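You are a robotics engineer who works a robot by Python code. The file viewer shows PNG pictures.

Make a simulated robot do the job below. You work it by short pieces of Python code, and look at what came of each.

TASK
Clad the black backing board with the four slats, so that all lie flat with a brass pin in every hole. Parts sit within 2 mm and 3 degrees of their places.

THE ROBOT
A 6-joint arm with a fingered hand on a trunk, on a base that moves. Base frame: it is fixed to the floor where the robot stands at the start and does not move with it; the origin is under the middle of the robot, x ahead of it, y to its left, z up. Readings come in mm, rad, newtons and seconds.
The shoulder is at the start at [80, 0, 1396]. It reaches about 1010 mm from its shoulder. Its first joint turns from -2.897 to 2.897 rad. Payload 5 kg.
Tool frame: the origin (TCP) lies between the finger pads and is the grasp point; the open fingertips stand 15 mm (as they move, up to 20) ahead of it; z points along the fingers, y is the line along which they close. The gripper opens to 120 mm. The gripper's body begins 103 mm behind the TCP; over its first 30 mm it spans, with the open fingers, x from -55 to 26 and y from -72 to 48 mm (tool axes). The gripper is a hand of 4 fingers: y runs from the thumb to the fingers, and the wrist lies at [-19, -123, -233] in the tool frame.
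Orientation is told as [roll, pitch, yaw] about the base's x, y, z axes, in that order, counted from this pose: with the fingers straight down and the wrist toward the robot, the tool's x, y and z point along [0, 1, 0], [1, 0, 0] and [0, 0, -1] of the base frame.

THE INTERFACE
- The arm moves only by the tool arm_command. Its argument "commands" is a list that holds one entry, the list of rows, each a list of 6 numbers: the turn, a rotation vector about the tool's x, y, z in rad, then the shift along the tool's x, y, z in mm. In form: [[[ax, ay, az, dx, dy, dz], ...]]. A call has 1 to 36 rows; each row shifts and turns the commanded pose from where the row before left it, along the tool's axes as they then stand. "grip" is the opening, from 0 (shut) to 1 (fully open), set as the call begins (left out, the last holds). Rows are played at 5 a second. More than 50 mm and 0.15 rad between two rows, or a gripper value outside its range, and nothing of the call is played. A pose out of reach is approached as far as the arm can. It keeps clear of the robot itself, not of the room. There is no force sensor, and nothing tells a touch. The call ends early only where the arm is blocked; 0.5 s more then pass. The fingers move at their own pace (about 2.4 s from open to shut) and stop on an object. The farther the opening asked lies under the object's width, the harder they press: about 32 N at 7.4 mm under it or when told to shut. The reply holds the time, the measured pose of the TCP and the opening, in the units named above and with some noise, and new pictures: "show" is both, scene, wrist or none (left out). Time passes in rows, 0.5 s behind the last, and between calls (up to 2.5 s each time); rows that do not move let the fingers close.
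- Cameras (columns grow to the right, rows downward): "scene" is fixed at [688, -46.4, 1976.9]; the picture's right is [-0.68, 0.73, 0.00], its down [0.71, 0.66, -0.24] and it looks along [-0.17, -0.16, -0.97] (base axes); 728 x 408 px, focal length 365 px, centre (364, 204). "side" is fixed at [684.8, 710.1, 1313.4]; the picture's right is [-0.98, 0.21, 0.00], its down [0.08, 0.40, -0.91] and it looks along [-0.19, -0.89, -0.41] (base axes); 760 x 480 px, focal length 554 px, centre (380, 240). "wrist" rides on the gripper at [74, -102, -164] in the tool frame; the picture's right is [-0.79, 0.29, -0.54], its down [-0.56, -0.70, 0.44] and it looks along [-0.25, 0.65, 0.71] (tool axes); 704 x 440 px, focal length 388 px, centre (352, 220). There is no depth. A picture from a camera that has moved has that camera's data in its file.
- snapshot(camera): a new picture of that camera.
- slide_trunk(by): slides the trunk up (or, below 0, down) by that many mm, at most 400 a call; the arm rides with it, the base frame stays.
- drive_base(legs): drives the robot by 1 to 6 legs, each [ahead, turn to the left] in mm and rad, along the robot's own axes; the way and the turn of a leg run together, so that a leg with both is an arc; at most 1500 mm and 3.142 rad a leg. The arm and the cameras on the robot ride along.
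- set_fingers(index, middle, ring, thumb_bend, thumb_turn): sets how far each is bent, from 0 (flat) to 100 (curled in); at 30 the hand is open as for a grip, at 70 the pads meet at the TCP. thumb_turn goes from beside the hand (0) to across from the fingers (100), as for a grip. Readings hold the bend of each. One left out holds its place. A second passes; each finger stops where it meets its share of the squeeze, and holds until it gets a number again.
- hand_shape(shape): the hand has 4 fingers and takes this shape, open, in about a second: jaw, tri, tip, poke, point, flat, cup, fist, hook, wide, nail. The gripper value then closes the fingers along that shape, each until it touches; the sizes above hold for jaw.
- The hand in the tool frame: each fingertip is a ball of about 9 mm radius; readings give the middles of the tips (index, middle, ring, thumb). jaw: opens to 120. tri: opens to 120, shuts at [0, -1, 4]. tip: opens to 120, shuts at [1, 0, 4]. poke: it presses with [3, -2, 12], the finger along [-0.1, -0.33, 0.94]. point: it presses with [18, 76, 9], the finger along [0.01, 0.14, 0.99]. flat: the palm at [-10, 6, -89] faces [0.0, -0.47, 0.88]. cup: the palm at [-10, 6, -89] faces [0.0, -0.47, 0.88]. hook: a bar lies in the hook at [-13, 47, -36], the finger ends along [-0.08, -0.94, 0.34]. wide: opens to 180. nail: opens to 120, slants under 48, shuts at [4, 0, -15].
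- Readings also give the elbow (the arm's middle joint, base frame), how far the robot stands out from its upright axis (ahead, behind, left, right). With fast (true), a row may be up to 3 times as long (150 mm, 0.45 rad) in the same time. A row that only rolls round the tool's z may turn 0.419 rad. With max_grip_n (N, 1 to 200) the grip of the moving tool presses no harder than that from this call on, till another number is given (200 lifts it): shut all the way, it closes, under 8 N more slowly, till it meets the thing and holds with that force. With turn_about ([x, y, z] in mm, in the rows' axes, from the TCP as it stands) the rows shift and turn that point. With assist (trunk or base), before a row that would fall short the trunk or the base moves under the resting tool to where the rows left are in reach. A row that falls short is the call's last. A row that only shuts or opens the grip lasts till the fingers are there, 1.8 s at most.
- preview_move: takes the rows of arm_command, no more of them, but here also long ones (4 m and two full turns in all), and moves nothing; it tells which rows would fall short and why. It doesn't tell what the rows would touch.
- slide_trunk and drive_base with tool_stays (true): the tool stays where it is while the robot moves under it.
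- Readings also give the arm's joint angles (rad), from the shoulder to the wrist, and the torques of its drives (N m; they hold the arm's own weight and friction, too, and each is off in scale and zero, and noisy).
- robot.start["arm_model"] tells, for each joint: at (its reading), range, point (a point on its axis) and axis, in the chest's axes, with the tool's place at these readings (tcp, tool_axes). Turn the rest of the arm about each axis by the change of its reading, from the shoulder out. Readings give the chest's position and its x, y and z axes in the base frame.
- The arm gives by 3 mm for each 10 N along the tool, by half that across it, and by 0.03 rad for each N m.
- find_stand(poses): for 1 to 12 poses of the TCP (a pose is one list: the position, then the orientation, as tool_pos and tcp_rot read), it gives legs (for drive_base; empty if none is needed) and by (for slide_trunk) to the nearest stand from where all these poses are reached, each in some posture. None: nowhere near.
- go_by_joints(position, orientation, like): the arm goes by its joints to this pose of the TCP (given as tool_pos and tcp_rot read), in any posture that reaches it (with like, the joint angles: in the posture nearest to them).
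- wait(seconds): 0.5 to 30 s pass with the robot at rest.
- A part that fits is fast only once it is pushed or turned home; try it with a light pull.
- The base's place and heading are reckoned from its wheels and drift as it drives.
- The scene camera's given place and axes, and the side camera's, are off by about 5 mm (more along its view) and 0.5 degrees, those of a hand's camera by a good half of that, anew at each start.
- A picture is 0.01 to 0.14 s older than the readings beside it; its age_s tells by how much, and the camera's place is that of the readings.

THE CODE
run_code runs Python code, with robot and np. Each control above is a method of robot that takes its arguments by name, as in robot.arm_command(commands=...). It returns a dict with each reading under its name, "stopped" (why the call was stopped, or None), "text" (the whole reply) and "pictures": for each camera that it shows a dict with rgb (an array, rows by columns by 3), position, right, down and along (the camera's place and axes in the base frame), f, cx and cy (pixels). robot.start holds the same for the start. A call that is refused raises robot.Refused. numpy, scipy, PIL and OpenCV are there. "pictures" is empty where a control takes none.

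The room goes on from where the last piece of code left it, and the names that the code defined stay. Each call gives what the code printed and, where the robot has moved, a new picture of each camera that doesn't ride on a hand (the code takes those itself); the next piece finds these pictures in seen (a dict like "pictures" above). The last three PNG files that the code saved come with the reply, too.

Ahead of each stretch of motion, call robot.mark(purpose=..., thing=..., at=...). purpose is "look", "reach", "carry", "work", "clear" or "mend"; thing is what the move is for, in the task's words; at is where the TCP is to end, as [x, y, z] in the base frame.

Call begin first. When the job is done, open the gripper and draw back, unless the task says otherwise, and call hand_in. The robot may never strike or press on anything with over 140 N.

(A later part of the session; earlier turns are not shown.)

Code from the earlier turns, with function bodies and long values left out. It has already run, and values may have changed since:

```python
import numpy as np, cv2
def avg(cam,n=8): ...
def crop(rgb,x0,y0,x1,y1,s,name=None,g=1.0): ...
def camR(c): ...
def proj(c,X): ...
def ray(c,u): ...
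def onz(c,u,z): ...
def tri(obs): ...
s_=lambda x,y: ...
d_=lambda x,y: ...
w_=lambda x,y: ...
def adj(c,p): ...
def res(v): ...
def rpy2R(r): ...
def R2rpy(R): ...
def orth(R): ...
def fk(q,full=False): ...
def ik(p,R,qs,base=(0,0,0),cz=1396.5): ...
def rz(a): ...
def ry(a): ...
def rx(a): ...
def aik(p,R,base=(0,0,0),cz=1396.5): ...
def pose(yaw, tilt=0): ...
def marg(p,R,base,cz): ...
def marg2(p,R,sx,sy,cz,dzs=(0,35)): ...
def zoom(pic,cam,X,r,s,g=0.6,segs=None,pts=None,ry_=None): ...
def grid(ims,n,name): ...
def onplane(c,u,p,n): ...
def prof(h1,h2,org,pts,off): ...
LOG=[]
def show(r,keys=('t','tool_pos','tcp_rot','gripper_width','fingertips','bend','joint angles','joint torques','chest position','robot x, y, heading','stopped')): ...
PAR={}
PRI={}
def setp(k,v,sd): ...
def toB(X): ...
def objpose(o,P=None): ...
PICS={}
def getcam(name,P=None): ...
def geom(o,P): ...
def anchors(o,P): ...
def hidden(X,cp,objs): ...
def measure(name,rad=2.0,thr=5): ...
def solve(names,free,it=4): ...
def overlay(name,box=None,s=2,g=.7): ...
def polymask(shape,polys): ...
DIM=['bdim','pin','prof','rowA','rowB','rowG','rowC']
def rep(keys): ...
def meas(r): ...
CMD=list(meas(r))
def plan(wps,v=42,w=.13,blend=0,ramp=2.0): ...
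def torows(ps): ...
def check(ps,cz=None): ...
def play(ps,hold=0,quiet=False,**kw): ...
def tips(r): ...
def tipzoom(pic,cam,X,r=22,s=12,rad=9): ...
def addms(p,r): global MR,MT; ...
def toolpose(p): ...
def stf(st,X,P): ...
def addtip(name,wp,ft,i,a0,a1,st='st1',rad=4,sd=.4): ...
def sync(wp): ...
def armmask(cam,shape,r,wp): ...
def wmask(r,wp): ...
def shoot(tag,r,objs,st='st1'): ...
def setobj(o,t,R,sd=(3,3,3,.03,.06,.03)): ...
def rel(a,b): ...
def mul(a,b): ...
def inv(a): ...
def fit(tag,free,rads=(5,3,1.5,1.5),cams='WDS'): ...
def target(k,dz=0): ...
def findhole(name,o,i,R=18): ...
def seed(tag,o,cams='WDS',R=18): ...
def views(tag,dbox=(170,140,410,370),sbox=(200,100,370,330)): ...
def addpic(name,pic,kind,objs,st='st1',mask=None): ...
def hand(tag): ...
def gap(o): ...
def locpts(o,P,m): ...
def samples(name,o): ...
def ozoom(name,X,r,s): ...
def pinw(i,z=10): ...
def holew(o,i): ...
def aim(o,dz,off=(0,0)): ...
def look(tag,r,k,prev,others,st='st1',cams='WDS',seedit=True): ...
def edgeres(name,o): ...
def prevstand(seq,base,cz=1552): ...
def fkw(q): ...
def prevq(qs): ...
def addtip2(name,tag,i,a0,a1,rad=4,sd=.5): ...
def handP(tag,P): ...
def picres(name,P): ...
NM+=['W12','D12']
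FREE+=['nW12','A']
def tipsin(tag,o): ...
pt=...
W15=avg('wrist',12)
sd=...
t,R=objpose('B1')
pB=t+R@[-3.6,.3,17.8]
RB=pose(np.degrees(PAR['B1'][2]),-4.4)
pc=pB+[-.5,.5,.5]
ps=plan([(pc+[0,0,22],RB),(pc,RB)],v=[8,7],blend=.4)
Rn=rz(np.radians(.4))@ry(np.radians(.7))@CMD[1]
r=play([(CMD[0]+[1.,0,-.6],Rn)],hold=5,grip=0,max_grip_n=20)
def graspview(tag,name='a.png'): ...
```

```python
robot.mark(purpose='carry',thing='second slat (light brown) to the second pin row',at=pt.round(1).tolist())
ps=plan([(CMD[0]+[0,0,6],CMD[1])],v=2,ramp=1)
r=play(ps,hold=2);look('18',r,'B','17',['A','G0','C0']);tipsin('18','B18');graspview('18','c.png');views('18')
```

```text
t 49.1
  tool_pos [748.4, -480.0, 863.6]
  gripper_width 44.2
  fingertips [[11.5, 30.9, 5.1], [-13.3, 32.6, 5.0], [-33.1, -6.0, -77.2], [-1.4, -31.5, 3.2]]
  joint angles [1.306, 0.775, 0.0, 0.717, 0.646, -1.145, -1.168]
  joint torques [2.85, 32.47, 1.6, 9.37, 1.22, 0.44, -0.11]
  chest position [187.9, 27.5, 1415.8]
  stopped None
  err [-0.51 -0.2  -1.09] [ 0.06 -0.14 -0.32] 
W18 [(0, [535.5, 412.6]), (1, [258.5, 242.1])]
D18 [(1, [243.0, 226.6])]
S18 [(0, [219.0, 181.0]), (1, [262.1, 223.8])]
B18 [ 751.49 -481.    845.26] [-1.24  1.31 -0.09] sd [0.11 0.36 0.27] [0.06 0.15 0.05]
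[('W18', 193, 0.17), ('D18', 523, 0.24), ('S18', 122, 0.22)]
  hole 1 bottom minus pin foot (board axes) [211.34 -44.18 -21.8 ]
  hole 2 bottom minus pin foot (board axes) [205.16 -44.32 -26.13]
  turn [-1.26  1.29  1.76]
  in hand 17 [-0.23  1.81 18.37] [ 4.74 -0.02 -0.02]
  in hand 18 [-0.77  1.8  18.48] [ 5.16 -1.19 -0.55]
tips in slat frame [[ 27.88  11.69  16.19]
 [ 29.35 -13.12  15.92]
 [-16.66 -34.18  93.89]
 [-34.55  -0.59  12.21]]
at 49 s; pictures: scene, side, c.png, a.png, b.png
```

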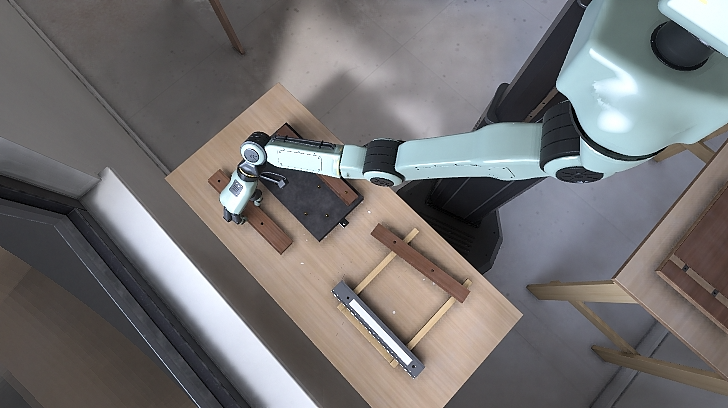

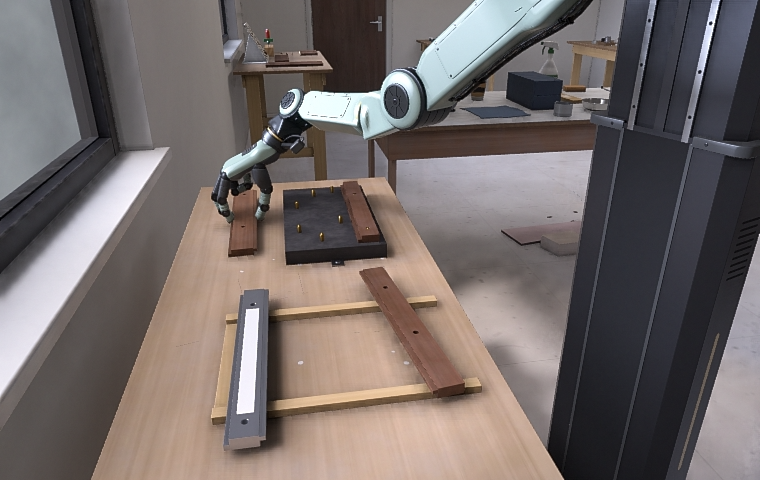

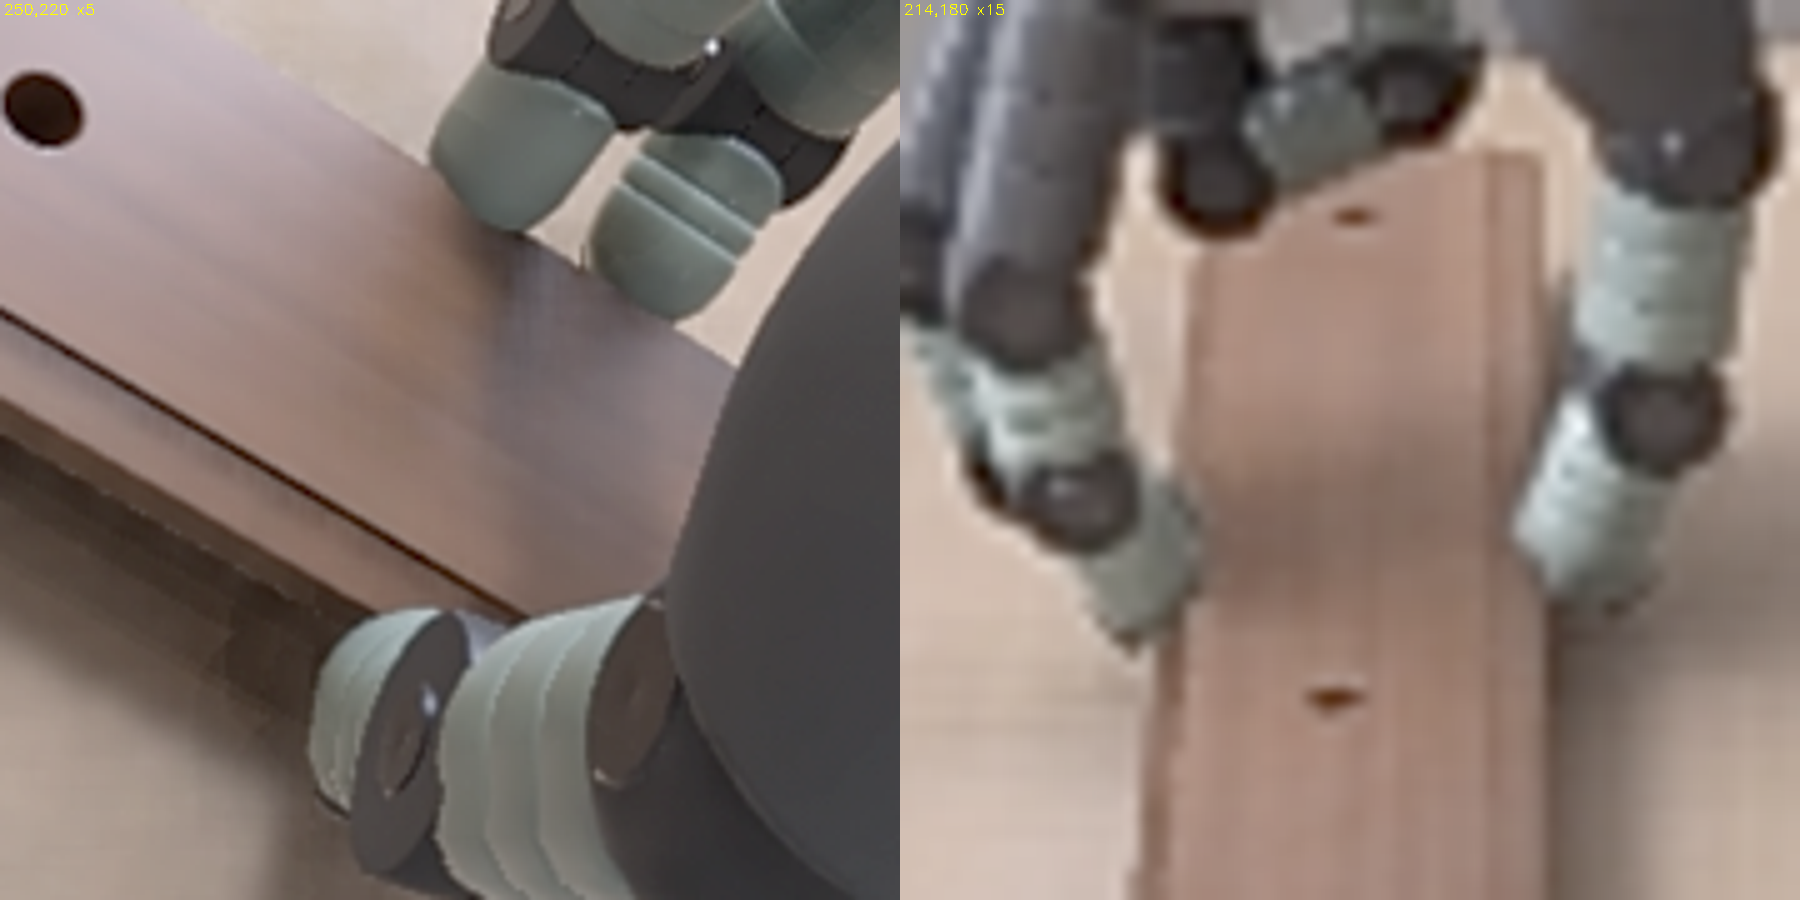

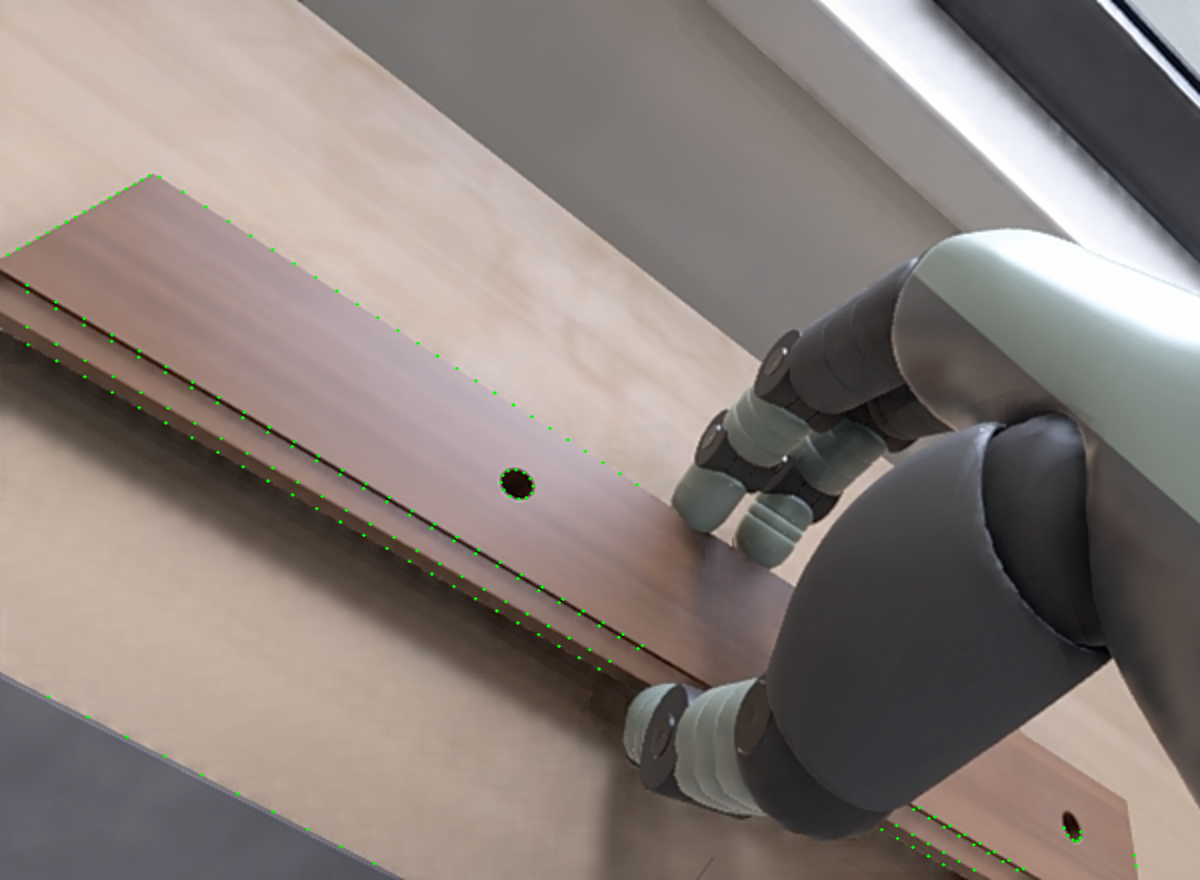

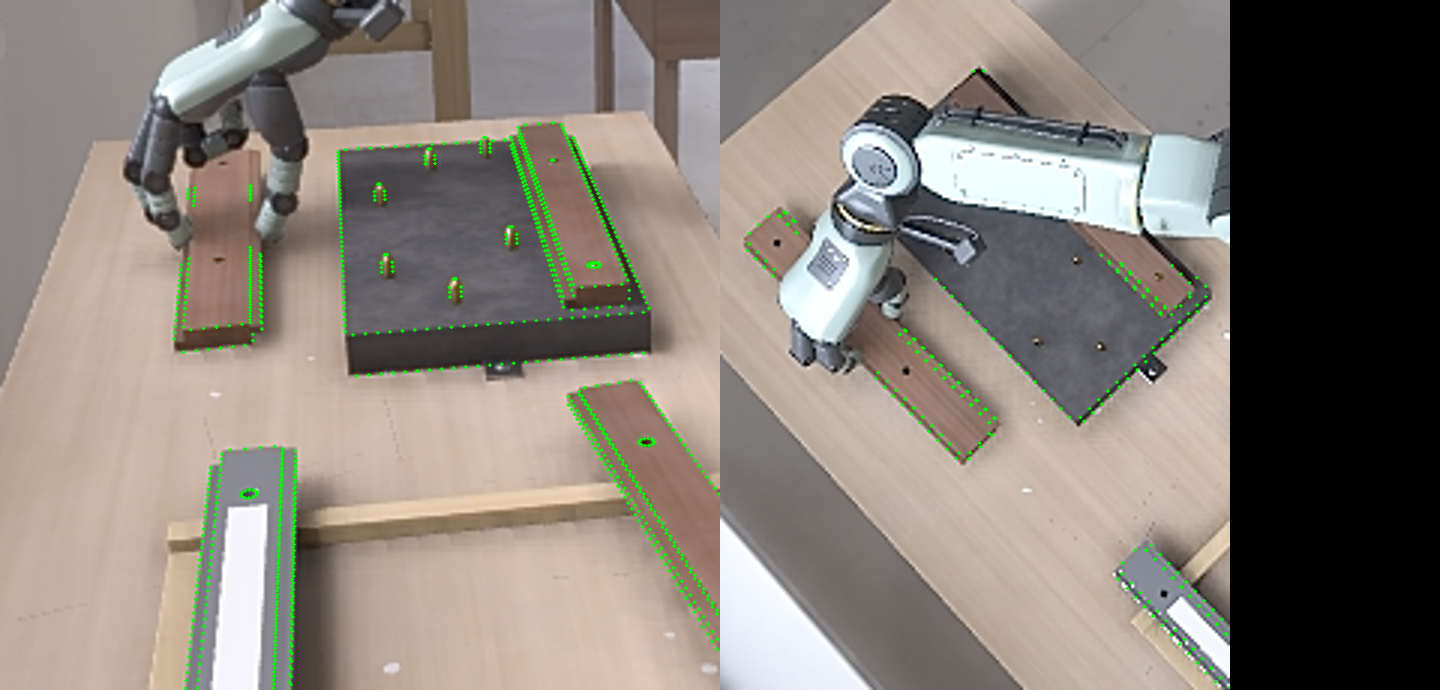

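```python
ps=plan([(CMD[0]+[0,0,6],CMD[1])],v=2,ramp=1)
r=play(ps,hold=2);look('19',r,'B','18',['A','G0','C0']);tipsin('19','B19');graspview('19','c.png');print(r['bend'])
```

```text
t 50.4
  tool_pos [748.8, -479.7, 871.2]
  gripper_width 44.2
  fingertips [[11.5, 30.9, 5.1], [-13.3, 32.6, 5.0], [-33.1, -5.3, -77.9], [0.4, -31.8, 3.1]]
  joint angles [1.306, 0.77, 0.0, 0.75, 0.639, -1.168, -1.15]
  joint torques [3.31, 31.75, 1.64, 9.51, 1.3, 0.47, -0.08]
  chest position [187.8, 27.5, 1415.8]
  stopped None
  err [-0.11  0.1   0.51] [ 0.06 -0.14 -0.32] 
W19 [(0, [535.7, 414.7]), (1, [258.5, 240.9])]
D19 [(1, [242.3, 223.6])]
S19 [(0, [218.8, 179.9]), (1, [261.3, 223.4])]
B19 [ 751.4  -480.31  852.61] [-1.46  1.27 -0.69] sd [0.11 0.36 0.27] [0.06 0.16 0.05]
[('W19', 195, 0.21), ('D19', 517, 0.25), ('S19', 123, 0.21)]
  hole 1 bottom minus pin foot (board axes) [209.77 -43.51 -13.92]
  hole 2 bottom minus pin foot (board axes) [205.67 -43.62 -19.01]
  turn [-1.47  1.26  1.16]
  in hand 18 [-0.76  1.77 18.47] [ 5.16 -1.2  -0.55]
  in hand 19 [-0.47  1.83 18.5 ] [ 5.11 -1.33  0.09]
tips in slat frame [[ 27.73  11.67  16.21]
 [ 29.48 -13.12  15.88]
 [-15.59 -34.87  94.6 ]
 [-34.87   0.49  12.36]]
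[55.0, 54.0, 100.0, 55.0, 100.0]
at 50 s; pictures: scene, side, c.png
```

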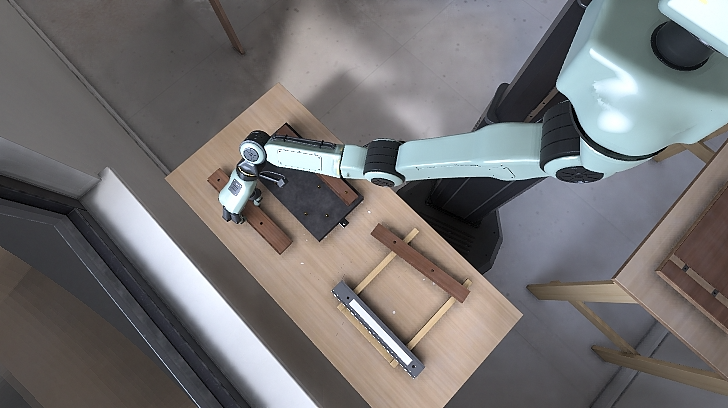

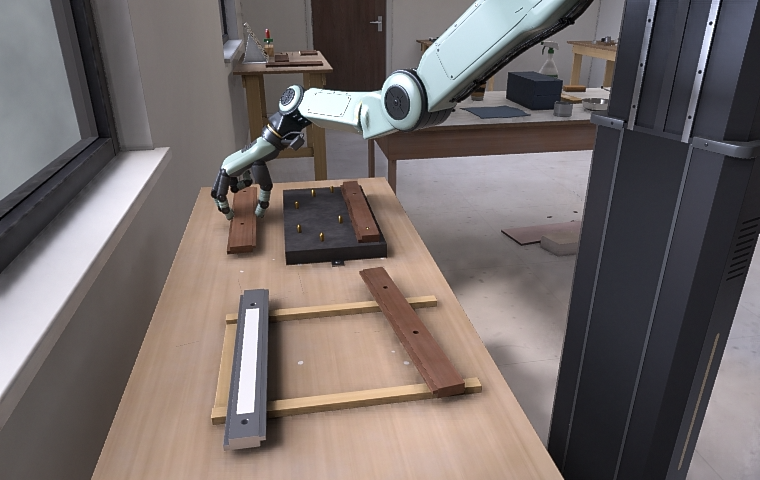

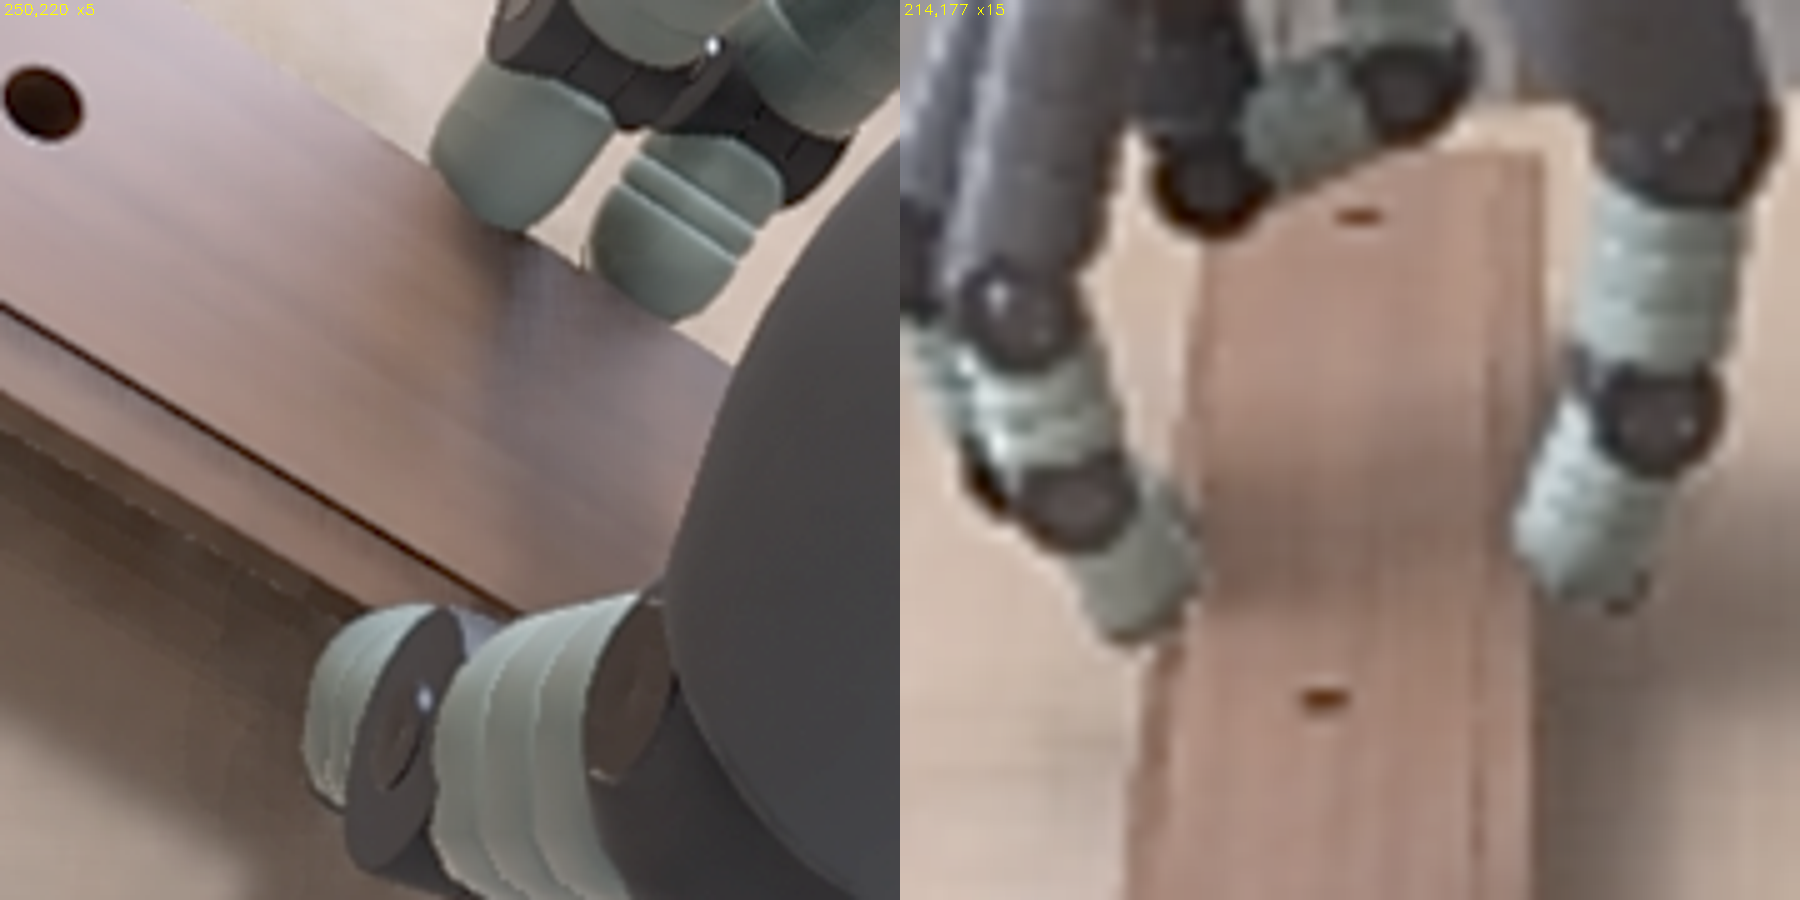

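```python
pe,Re=aim('B19',25)
ps=plan([(CMD[0]+[-8,2,34],CMD[1]),(np.array([690,-465,pe[2]+12]),Re),(pe+[25,-6,11],Re),(pe,Re)],v=[14,24,26,12],w=.05,blend=.9);check(ps)
HS=rel(hand('19'),objpose('B19'));print(np.array([mul(p,HS)[0] for p in ps]))
r=play(ps,hold=1);look('20',r,'B','19',['A','G0','C0']);tipsin('20','B20');views('20')
```

```text
rows 14 Dmax 723 qmin [ 1.31  0.38  0.    0.76  0.62 -1.67 -1.15] qmax [ 1.61  0.77  0.    1.54  0.71 -1.18 -1.03] step [0.04 0.05 0.   0.1  0.01 0.06 0.03]
[[ 751.1  -480.08  855.74]
 [ 748.4  -479.4   865.86]
 [ 742.53 -477.9   878.75]
 [ 730.15 -474.68  889.85]
 [ 711.02 -469.74  898.6 ]
 [ 688.48 -464.06  904.23]
 [ 664.13 -458.15  906.22]
 [ 639.01 -452.15  906.37]
 [ 613.89 -446.18  906.14]
 [ 590.19 -440.54  905.44]
 [ 571.16 -436.    903.3 ]
 [ 557.66 -432.77  899.44]
 [ 549.25 -430.75  896.01]
 [ 546.54 -430.1   894.84]]
  t 53.7
  tool_pos [542.2, -428.0, 914.0]
  gripper_width 44.2
  fingertips [[11.5, 30.9, 5.1], [-13.3, 32.6, 5.0], [-33.1, -5.3, -77.9], [0.4, -31.8, 3.1]]
  joint angles [1.604, 0.379, 0.0, 1.55, 0.703, -1.67, -1.107]
  joint torques [3.11, 22.29, 1.33, 9.2, 1.3, 0.45, -0.03]
  chest position [187.7, 27.6, 1415.8]
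  stopped None
  err [-0.91  2.01  0.88] [-0.12  0.11  0.07] 
W20 [(0, [534.9, 413.3]), (1, [258.3, 241.8])]
D20 [(1, [340.4, 205.5])]
S20 [(0, [273.9, 141.1]), (1, [318.0, 184.0])]
B20 [ 545.5  -428.68  895.15] [-0.1   0.13 -1.21] sd [0.08 0.07 0.13] [0.05 0.13 0.04]
[('W20', 380, 0.27), ('D20', 515, 0.21), ('S20', 161, 0.19)]
  hole 1 bottom minus pin foot (board axes) [ 0.97  1.44 25.31]
  hole 2 bottom minus pin foot (board axes) [-1.2   1.42 24.95]
  turn [-0.1   0.13  0.62]
  in hand 19 [-0.52  1.85 18.49] [ 5.11 -1.34  0.09]
  in hand 20 [-0.44  1.87 18.7 ] [ 4.99 -1.27 -0.28]
tips in slat frame [[ 27.79  11.47  16.33]
 [ 29.38 -13.33  16.03]
 [-15.68 -34.72  94.86]
 [-34.89   0.69  12.63]]
at 54 s; pictures: scene, side, a.png, b.png
```

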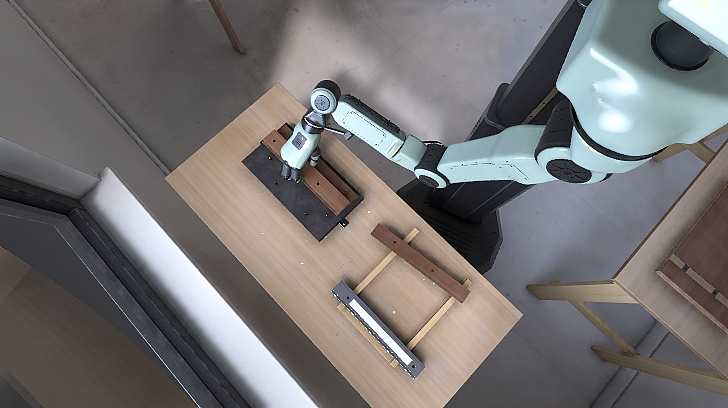

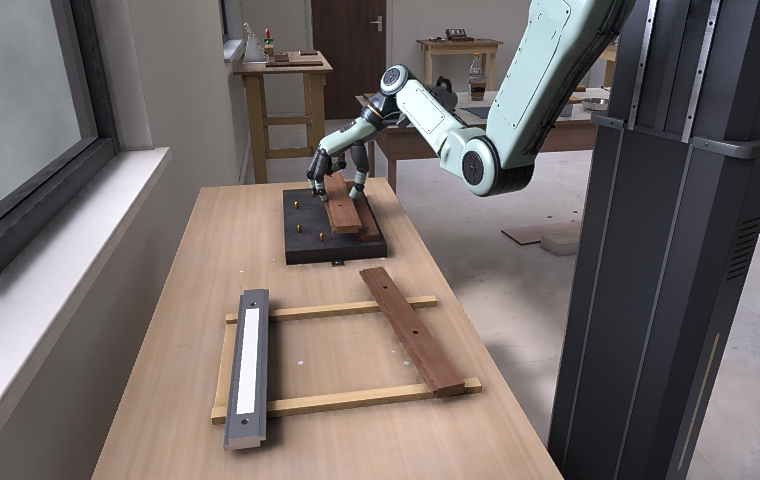

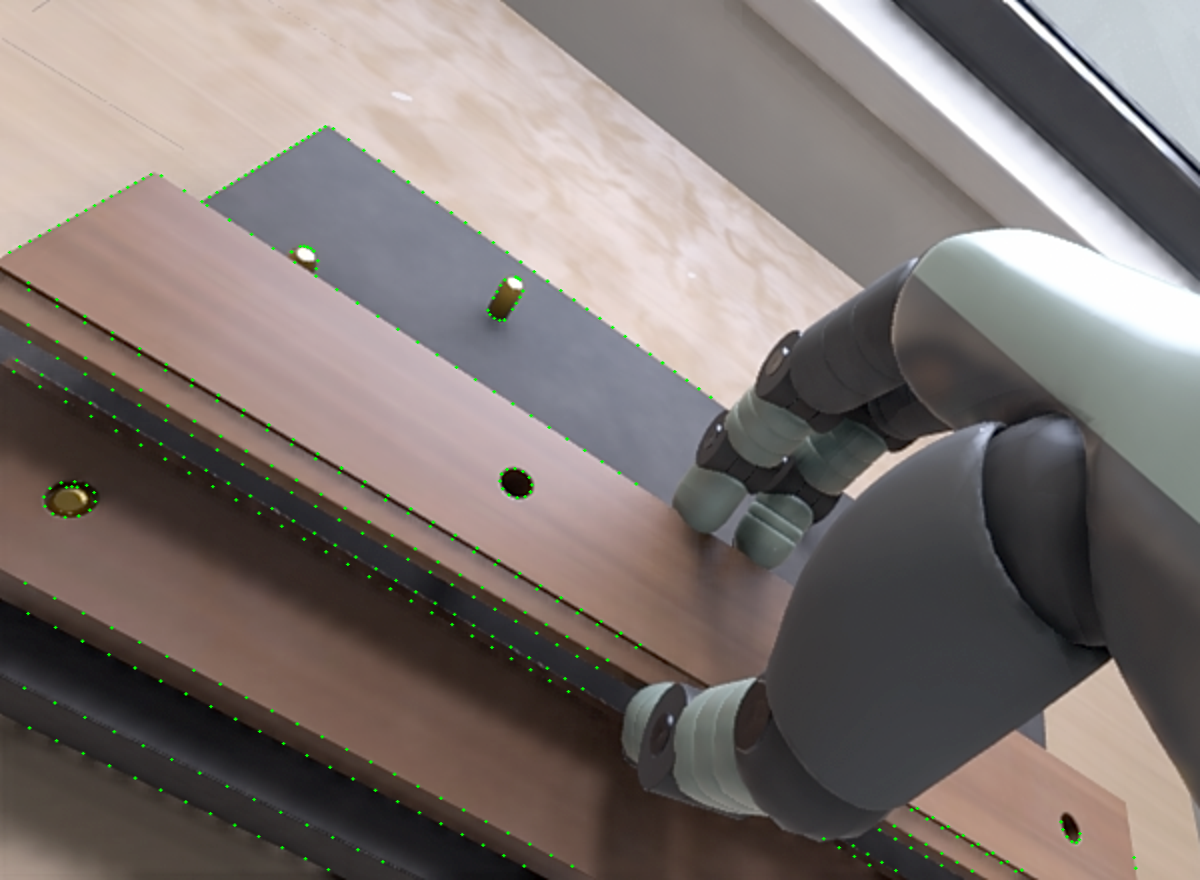

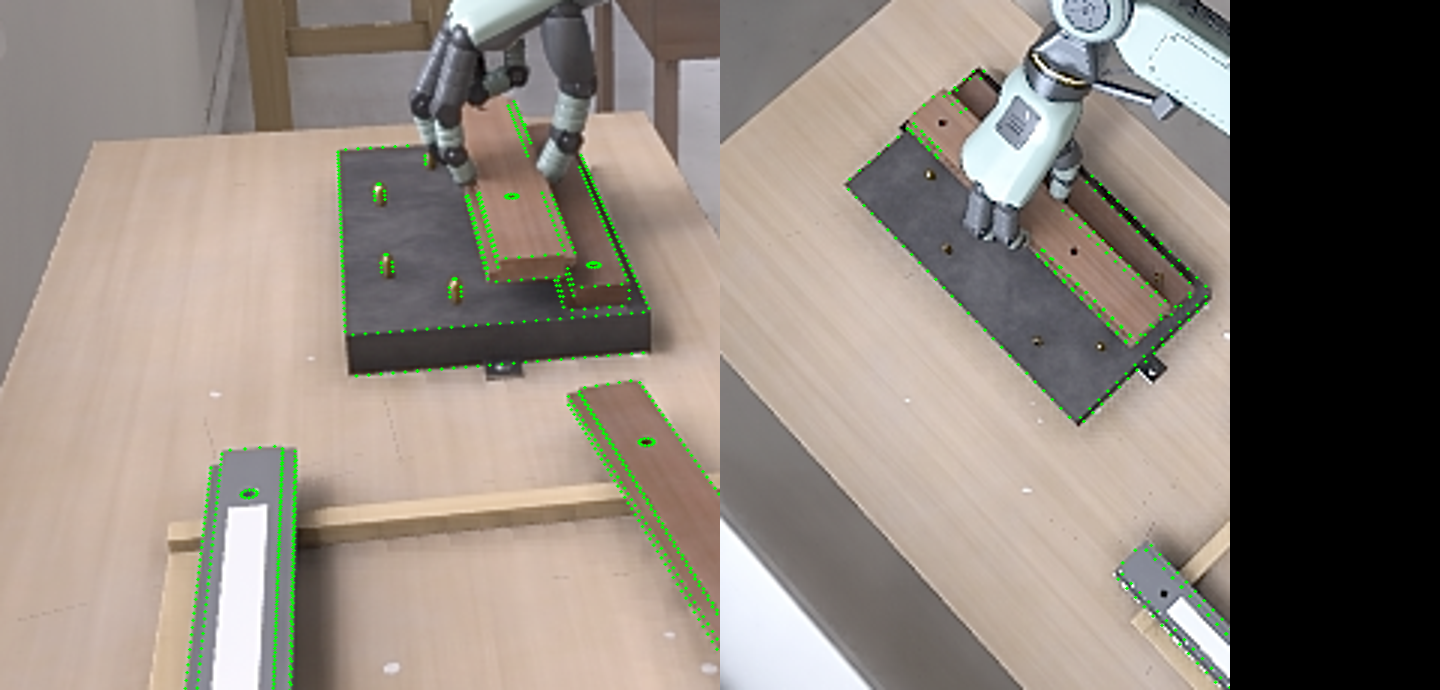

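```python
NM+=['W20','D20','S20'];FREE+=['nW20','B20'];PRI['A'][1][:]=[2,2,2,.01,.02,.01]
for n in NM: PICS[n]['pts']=[q for q in PICS[n]['pts'] if n[0]!='W' and q[0]!='board']
for rad in(1.5,1.5):
    for n in NM: measure(n,rad if n[0]=='W' else 1.3)
    SD=solve(NM,FREE+DIM,2)
rep(['mount','zt','board']+DIM);gap('A');gap('B20')
ps=plan([aim('B20',19.5)],v=3,w=.01,ramp=1)
r=play(ps,hold=1);look('21',r,'B','20',['A','G0','C0']);tipsin('21','B21');views('21')
```

```text
mount [-2.4787, -0.5811, -1.4392, -0.0056, 0.0059, 0.0008] sd [0.235, 0.254, 0.318, 0.001, 0.001, 0.001]
zt [841.1519] sd [0.309]
board [566.7321, -430.7936, -0.0317] sd [0.166, 0.177, 0.001]
bdim [195.6948, 363.1398, 29.1205] sd [0.157, 0.276, 0.089]
pin [3.7508, 16.4393, 2.483, 13.528] sd [0.021, 0.148, 0.181, 0.16]
prof [15.6832, 6.7489, 7.6167, 13.6408, 339.4541, 4.2032] sd [0.051, 0.025, 0.064, 0.113, 0.241, 0.013]
rowA [-67.689, -74.8319, 135.1112, 17.9159, 0.168] sd [0.11, 0.141, 0.166, 0.023, 0.149]
rowB [-20.6886, -139.9487, 59.7008, 21.5687, 0.0036] sd [0.079, 0.118, 0.137, 0.055, 0.129]
rowG [25.3899, -119.7927, 145.2322, 16.336, 0.2017] sd [0.083, 0.163, 0.141, 0.054, 0.133]
rowC [67.9451, -45.1434, 95.1372, 18.6908, -0.4668] sd [0.09, 0.145, 0.114, 0.081, 0.161]
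rtip [8.301, 10.3301] sd [0.155, 0.222]
  hole 1 bottom minus pin foot (board axes) [-0.98  0.    0.49]
  hole 2 bottom minus pin foot (board axes) [-0.34  0.    0.38]
  turn [-0.03  0.77 -0.18]
  hole 1 bottom minus pin foot (board axes) [ 1.09  1.33 25.17]
  hole 2 bottom minus pin foot (board axes) [-1.03  1.32 24.71]
  turn [-0.13  0.02  0.61]
  t 54.9
  tool_pos [542.7, -431.1, 906.5]
  gripper_width 44.2
  fingertips [[11.5, 30.9, 5.1], [-11.4, 32.6, 5.3], [-33.1, -5.3, -77.9], [0.4, -31.8, 3.1]]
  joint angles [1.606, 0.379, 0.0, 1.529, 0.703, -1.648, -1.107]
  joint torques [2.59, 23.19, 1.69, 8.9, 1.31, 0.53, -0.08]
  chest position [187.5, 27.6, 1415.8]
  stopped None
  err [-0.74  0.26 -1.27] [ 0.03  0.07 -0.1 ] 
W21 [(0, [534.1, 412.2]), (1, [258.5, 242.1])]
D21 [(1, [339.5, 207.4])]
S21 [(0, [274.1, 141.6]), (1, [317.5, 184.1])]
B21 [ 546.49 -431.91  888.79] [ 0.71 -0.01 -1.63] sd [0.09 0.07 0.14] [0.05 0.13 0.03]
[('W21', 404, 0.23), ('D21', 502, 0.21), ('S21', 158, 0.18)]
  hole 1 bottom minus pin foot (board axes) [ 0.94 -1.75 16.77]
  hole 2 bottom minus pin foot (board axes) [ 0.3  -1.76 19.26]
  turn [ 0.71 -0.01  0.18]
  in hand 20 [-0.35  1.88 18.85] [ 4.86 -1.34 -0.25]
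  in hand 21 [-0.67  1.72 18.66] [ 5.03 -0.93 -0.64]
tips in slat frame [[ 28.    11.61  16.27]
 [ 29.48 -11.31  15.83]
 [-15.8  -33.86  95.02]
 [-34.74   1.22  12.58]]
at 55 s; pictures: scene, side, a.png, b.png
```

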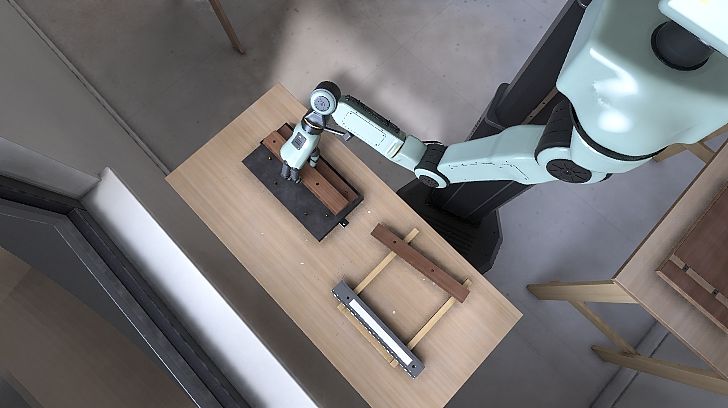

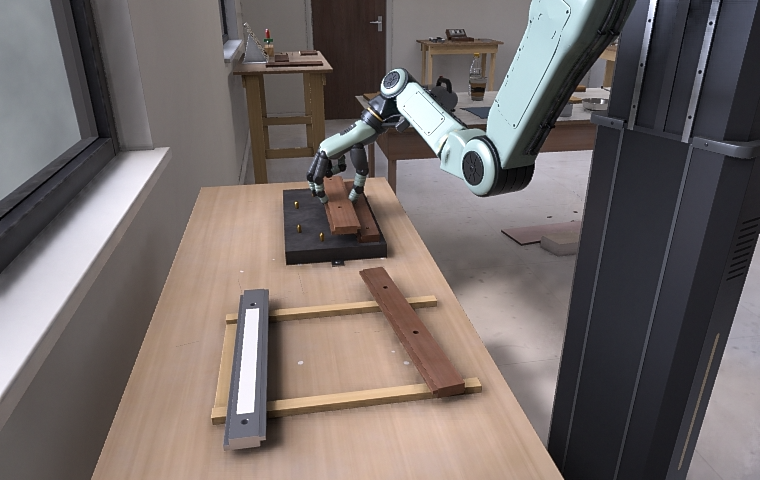

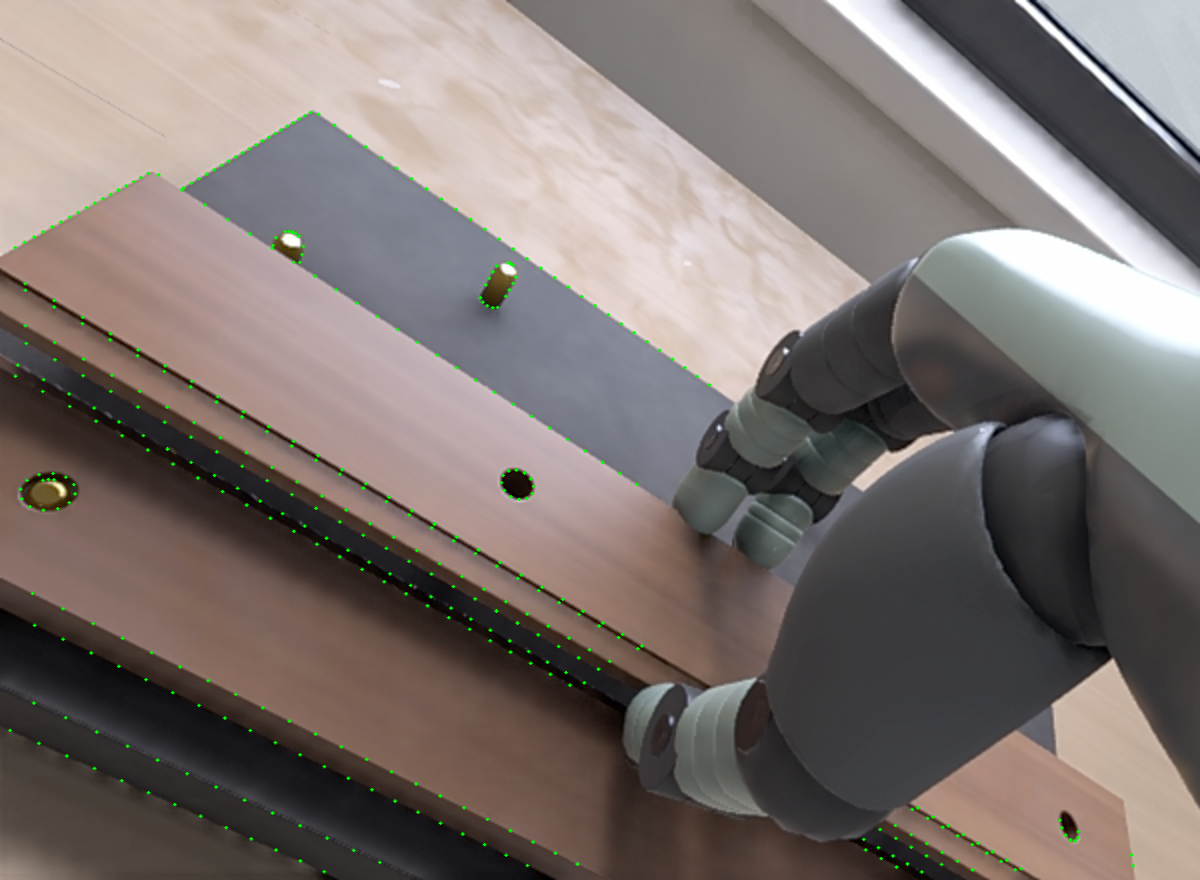

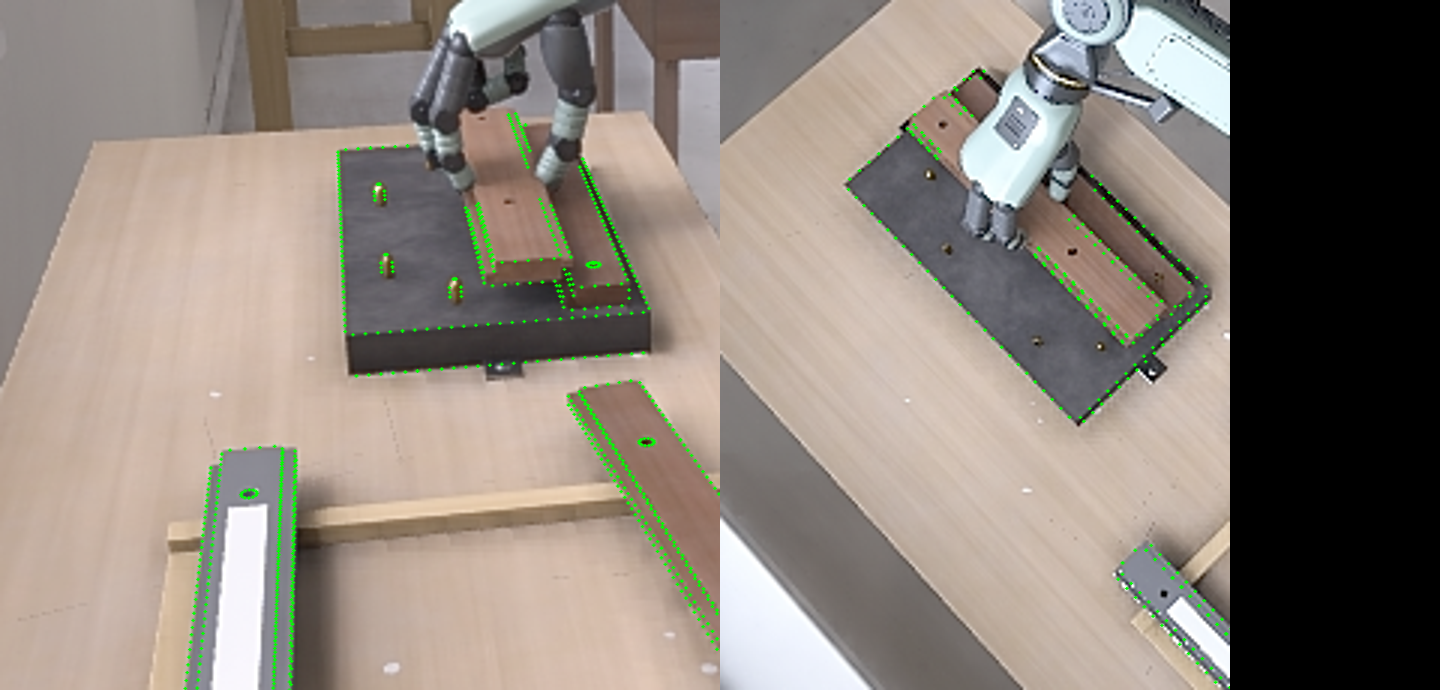

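```python
ps=plan([aim('B21',18.7)],v=1.,w=.007,ramp=1)
r=play(ps,hold=1);look('22',r,'B','21',['A','G0','C0']);tipsin('22','B22')
```

```text
t 55.9
  tool_pos [542.1, -428.6, 909.1]
  gripper_width 44.2
  fingertips [[11.5, 30.9, 5.1], [-11.4, 32.6, 5.3], [-33.1, -5.3, -77.9], [0.4, -31.8, 3.1]]
  joint angles [1.604, 0.367, 0.0, 1.552, 0.698, -1.648, -1.108]
  joint torques [3.47, 22.32, 1.7, 9.25, 1.48, 0.47, -0.07]
  chest position [187.6, 27.5, 1415.8]
  stopped None
  err [-0.92  0.73  1.16] [0.06 0.07 0.14] 
W22 [(0, [534.1, 412.3]), (1, [258.4, 242.0])]
D22 [(1, [340.1, 207.5])]
S22 [(0, [274.4, 141.6]), (1, [317.9, 184.1])]
B22 [ 545.89 -429.98  890.17] [-0.1  -0.01 -1.63] sd [0.08 0.06 0.13] [0.05 0.13 0.03]
[('W22', 404, 0.22), ('D22', 518, 0.21), ('S22', 157, 0.18)]
  hole 1 bottom minus pin foot (board axes) [ 0.27  0.16 20.14]
  hole 2 bottom minus pin foot (board axes) [-0.36  0.16 19.79]
  turn [-0.1  -0.01  0.18]
  in hand 21 [-0.68  1.75 18.65] [ 5.02 -0.93 -0.64]
  in hand 22 [-0.65  1.78 18.68] [ 4.97 -0.94 -0.62]
tips in slat frame [[ 27.96  11.6   16.25]
 [ 29.44 -11.31  15.81]
 [-15.75 -33.9   95.04]
 [-34.79   1.19  12.63]]
at 56 s; pictures: scene, side
```

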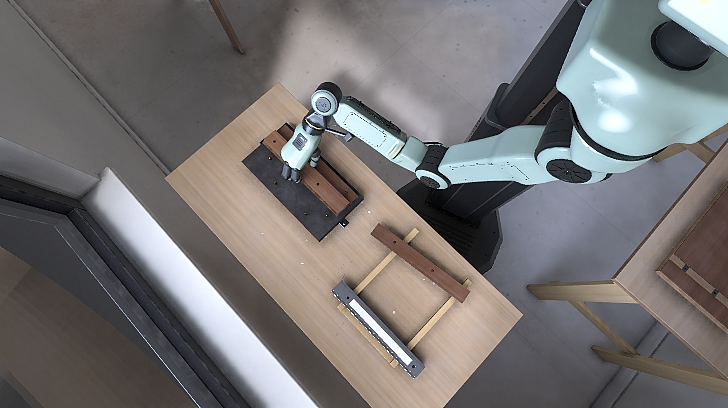

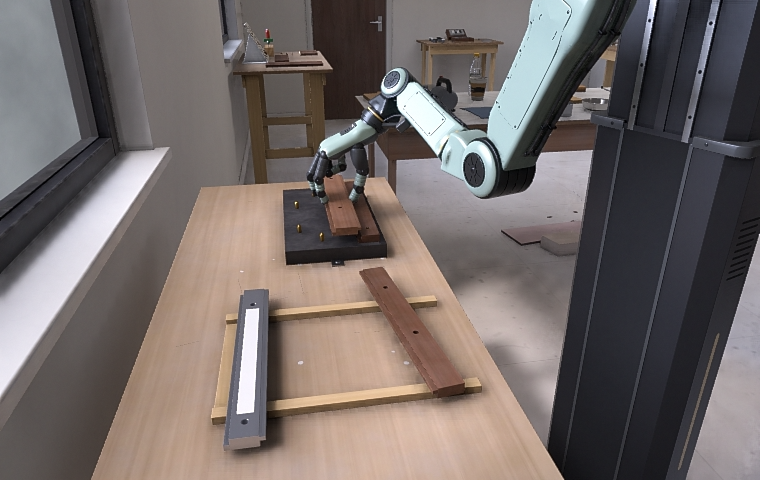

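```python
print([ (t,np.round(hand(t)[0],2).tolist(),np.round(fkw(PICS['W'+t]['pic']['r']['joint angles'])[0],2).tolist(),PICS['W'+t]['pic']['r']['tool_pos']) for t in('20','21','22')])
q,_=aik(CMD[0],CMD[1],(187.6,27.5,.298),1415.8);q2,_=aik(CMD[0]-[0,0,6],CMD[1],(187.6,27.5,.298),1415.8);print(np.round(q,4).tolist(),np.round(q2-q,4).tolist())
J=np.array([(fkw(q+1e-3*np.eye(7)[i])[0]-fkw(q)[0]) for i in range(7)]);print('mm per mrad',J)
for t in('5','6','7','12','13','16','17','18','19','20','21','22'):
    rr=PICS['W'+t]['pic']['r'];ch=rr['chest position'];qq,_=aik(*hand(t),(ch[0],ch[1],.298),ch[2]);print(t,np.round((qq-rr['joint angles'])*1e3,1))
```

```text
[('20', [542.21, -428.75, 913.73], [542.05, -428.15, 913.58], [542.2, -428.0, 914.0]), ('21', [543.12, -431.64, 907.23], [542.59, -431.05, 907.21], [542.7, -431.1, 906.5]), ('22', [542.51, -429.47, 908.62], [541.83, -428.34, 908.19], [542.1, -428.6, 909.1])]
[1.6031, 0.3695, 0.0, 1.5472, 0.6991, -1.6448, -1.1083] [0.0, -0.0034, 0.0, -0.0128, -0.0007, 0.0124, -0.0104]
mm per mrad [[-0.48 -0.28 -0.  ]
 [ 0.13 -0.49  0.54]
 [ 0.    0.    0.  ]
 [ 0.04 -0.14  0.35]
 [ 0.19  0.1   0.13]
 [ 0.1  -0.24  0.05]
 [ 0.02  0.04  0.01]]
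5 [-0.2 -0.5  0.  -0.3  1.   1.2  1.2]
6 [ 0.5 -1.1  0.   3.1  0.2 -0.7 -2.7]
7 [-1.8 -0.3  0.  -0.9  0.  -0.2  1.1]
12 [  0.8   7.4   0.  -13.    2.    3.3  -2.5]
13 [  0.2   7.9   0.  -15.2   1.9   5.9  -5.3]
16 [  1.    7.1   0.  -13.1   4.2   5.8  -5.6]
17 [ 0.7  7.9  0.  -9.9  1.   3.3 -1.3]
18 [ 1.2  2.5  0.  -1.8  1.7 -1.2 -0.4]
19 [ 0.6 -1.4  0.   4.4 -0.1 -1.7  0.6]
20 [ 0.7  0.9  0.  -0.8  0.6  0.9  0. ]
21 [-0.1  2.7  0.  -4.2  1.2  0.4  0.6]
22 [-0.   2.9  0.  -3.2  0.9  1.2  0.8]
at 56 s; pictures: none, as the robot has not moved
```

```python
pe,Re=aim('B22',14.9,off=(0,-.45))
ps=plan([(pe,Re)],v=1.3,w=.007,ramp=1)
r=play(ps,hold=1);look('23',r,'B','22',['A','G0','C0']);tipsin('23','B23');views('23');graspview('23','c.png')
```

```text
t 57.2
  tool_pos [542.6, -428.8, 903.5]
  gripper_width 44.5
  fingertips [[11.5, 30.9, 5.1], [-11.4, 32.6, 5.3], [-33.1, -5.3, -77.9], [-1.5, -32.2, 3.4]]
  joint angles [1.604, 0.365, 0.0, 1.541, 0.696, -1.634, -1.11]
  joint torques [3.41, 21.44, 1.78, 8.05, 0.65, 0.35, -0.09]
  chest position [187.7, 28.0, 1415.9]
  stopped None
  err [-0.57  1.17  0.55] [ 0.01  0.06 -0.3 ] 
W23 [(0, [534.1, 411.1]), (1, [258.1, 242.1])]
D23 [(1, [340.2, 209.5])]
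S23 [(0, [274.9, 141.9]), (1, [317.9, 184.7])]
B23 [ 545.74 -430.94  885.57] [-0.06  0.2  -1.83] sd [0.09 0.07 0.14] [0.05 0.14 0.03]
[('W23', 408, 0.25), ('D23', 509, 0.2), ('S23', 156, 0.18)]
  hole 1 bottom minus pin foot (board axes) [-0.32 -0.81 15.44]
  hole 2 bottom minus pin foot (board axes) [-0.28 -0.81 15.23]
  turn [-0.06  0.2  -0.01]
  in hand 22 [-0.64  1.75 18.68] [ 4.97 -0.94 -0.62]
  in hand 23 [-0.58  1.82 18.66] [ 5.08 -0.96 -0.86]
tips in slat frame [[ 27.93  11.4   16.29]
 [ 29.32 -11.52  15.84]
 [-16.11 -33.96  94.97]
 [-35.25  -0.63  12.17]]
at 57 s; pictures: scene, side, a.png, b.png, c.png
```

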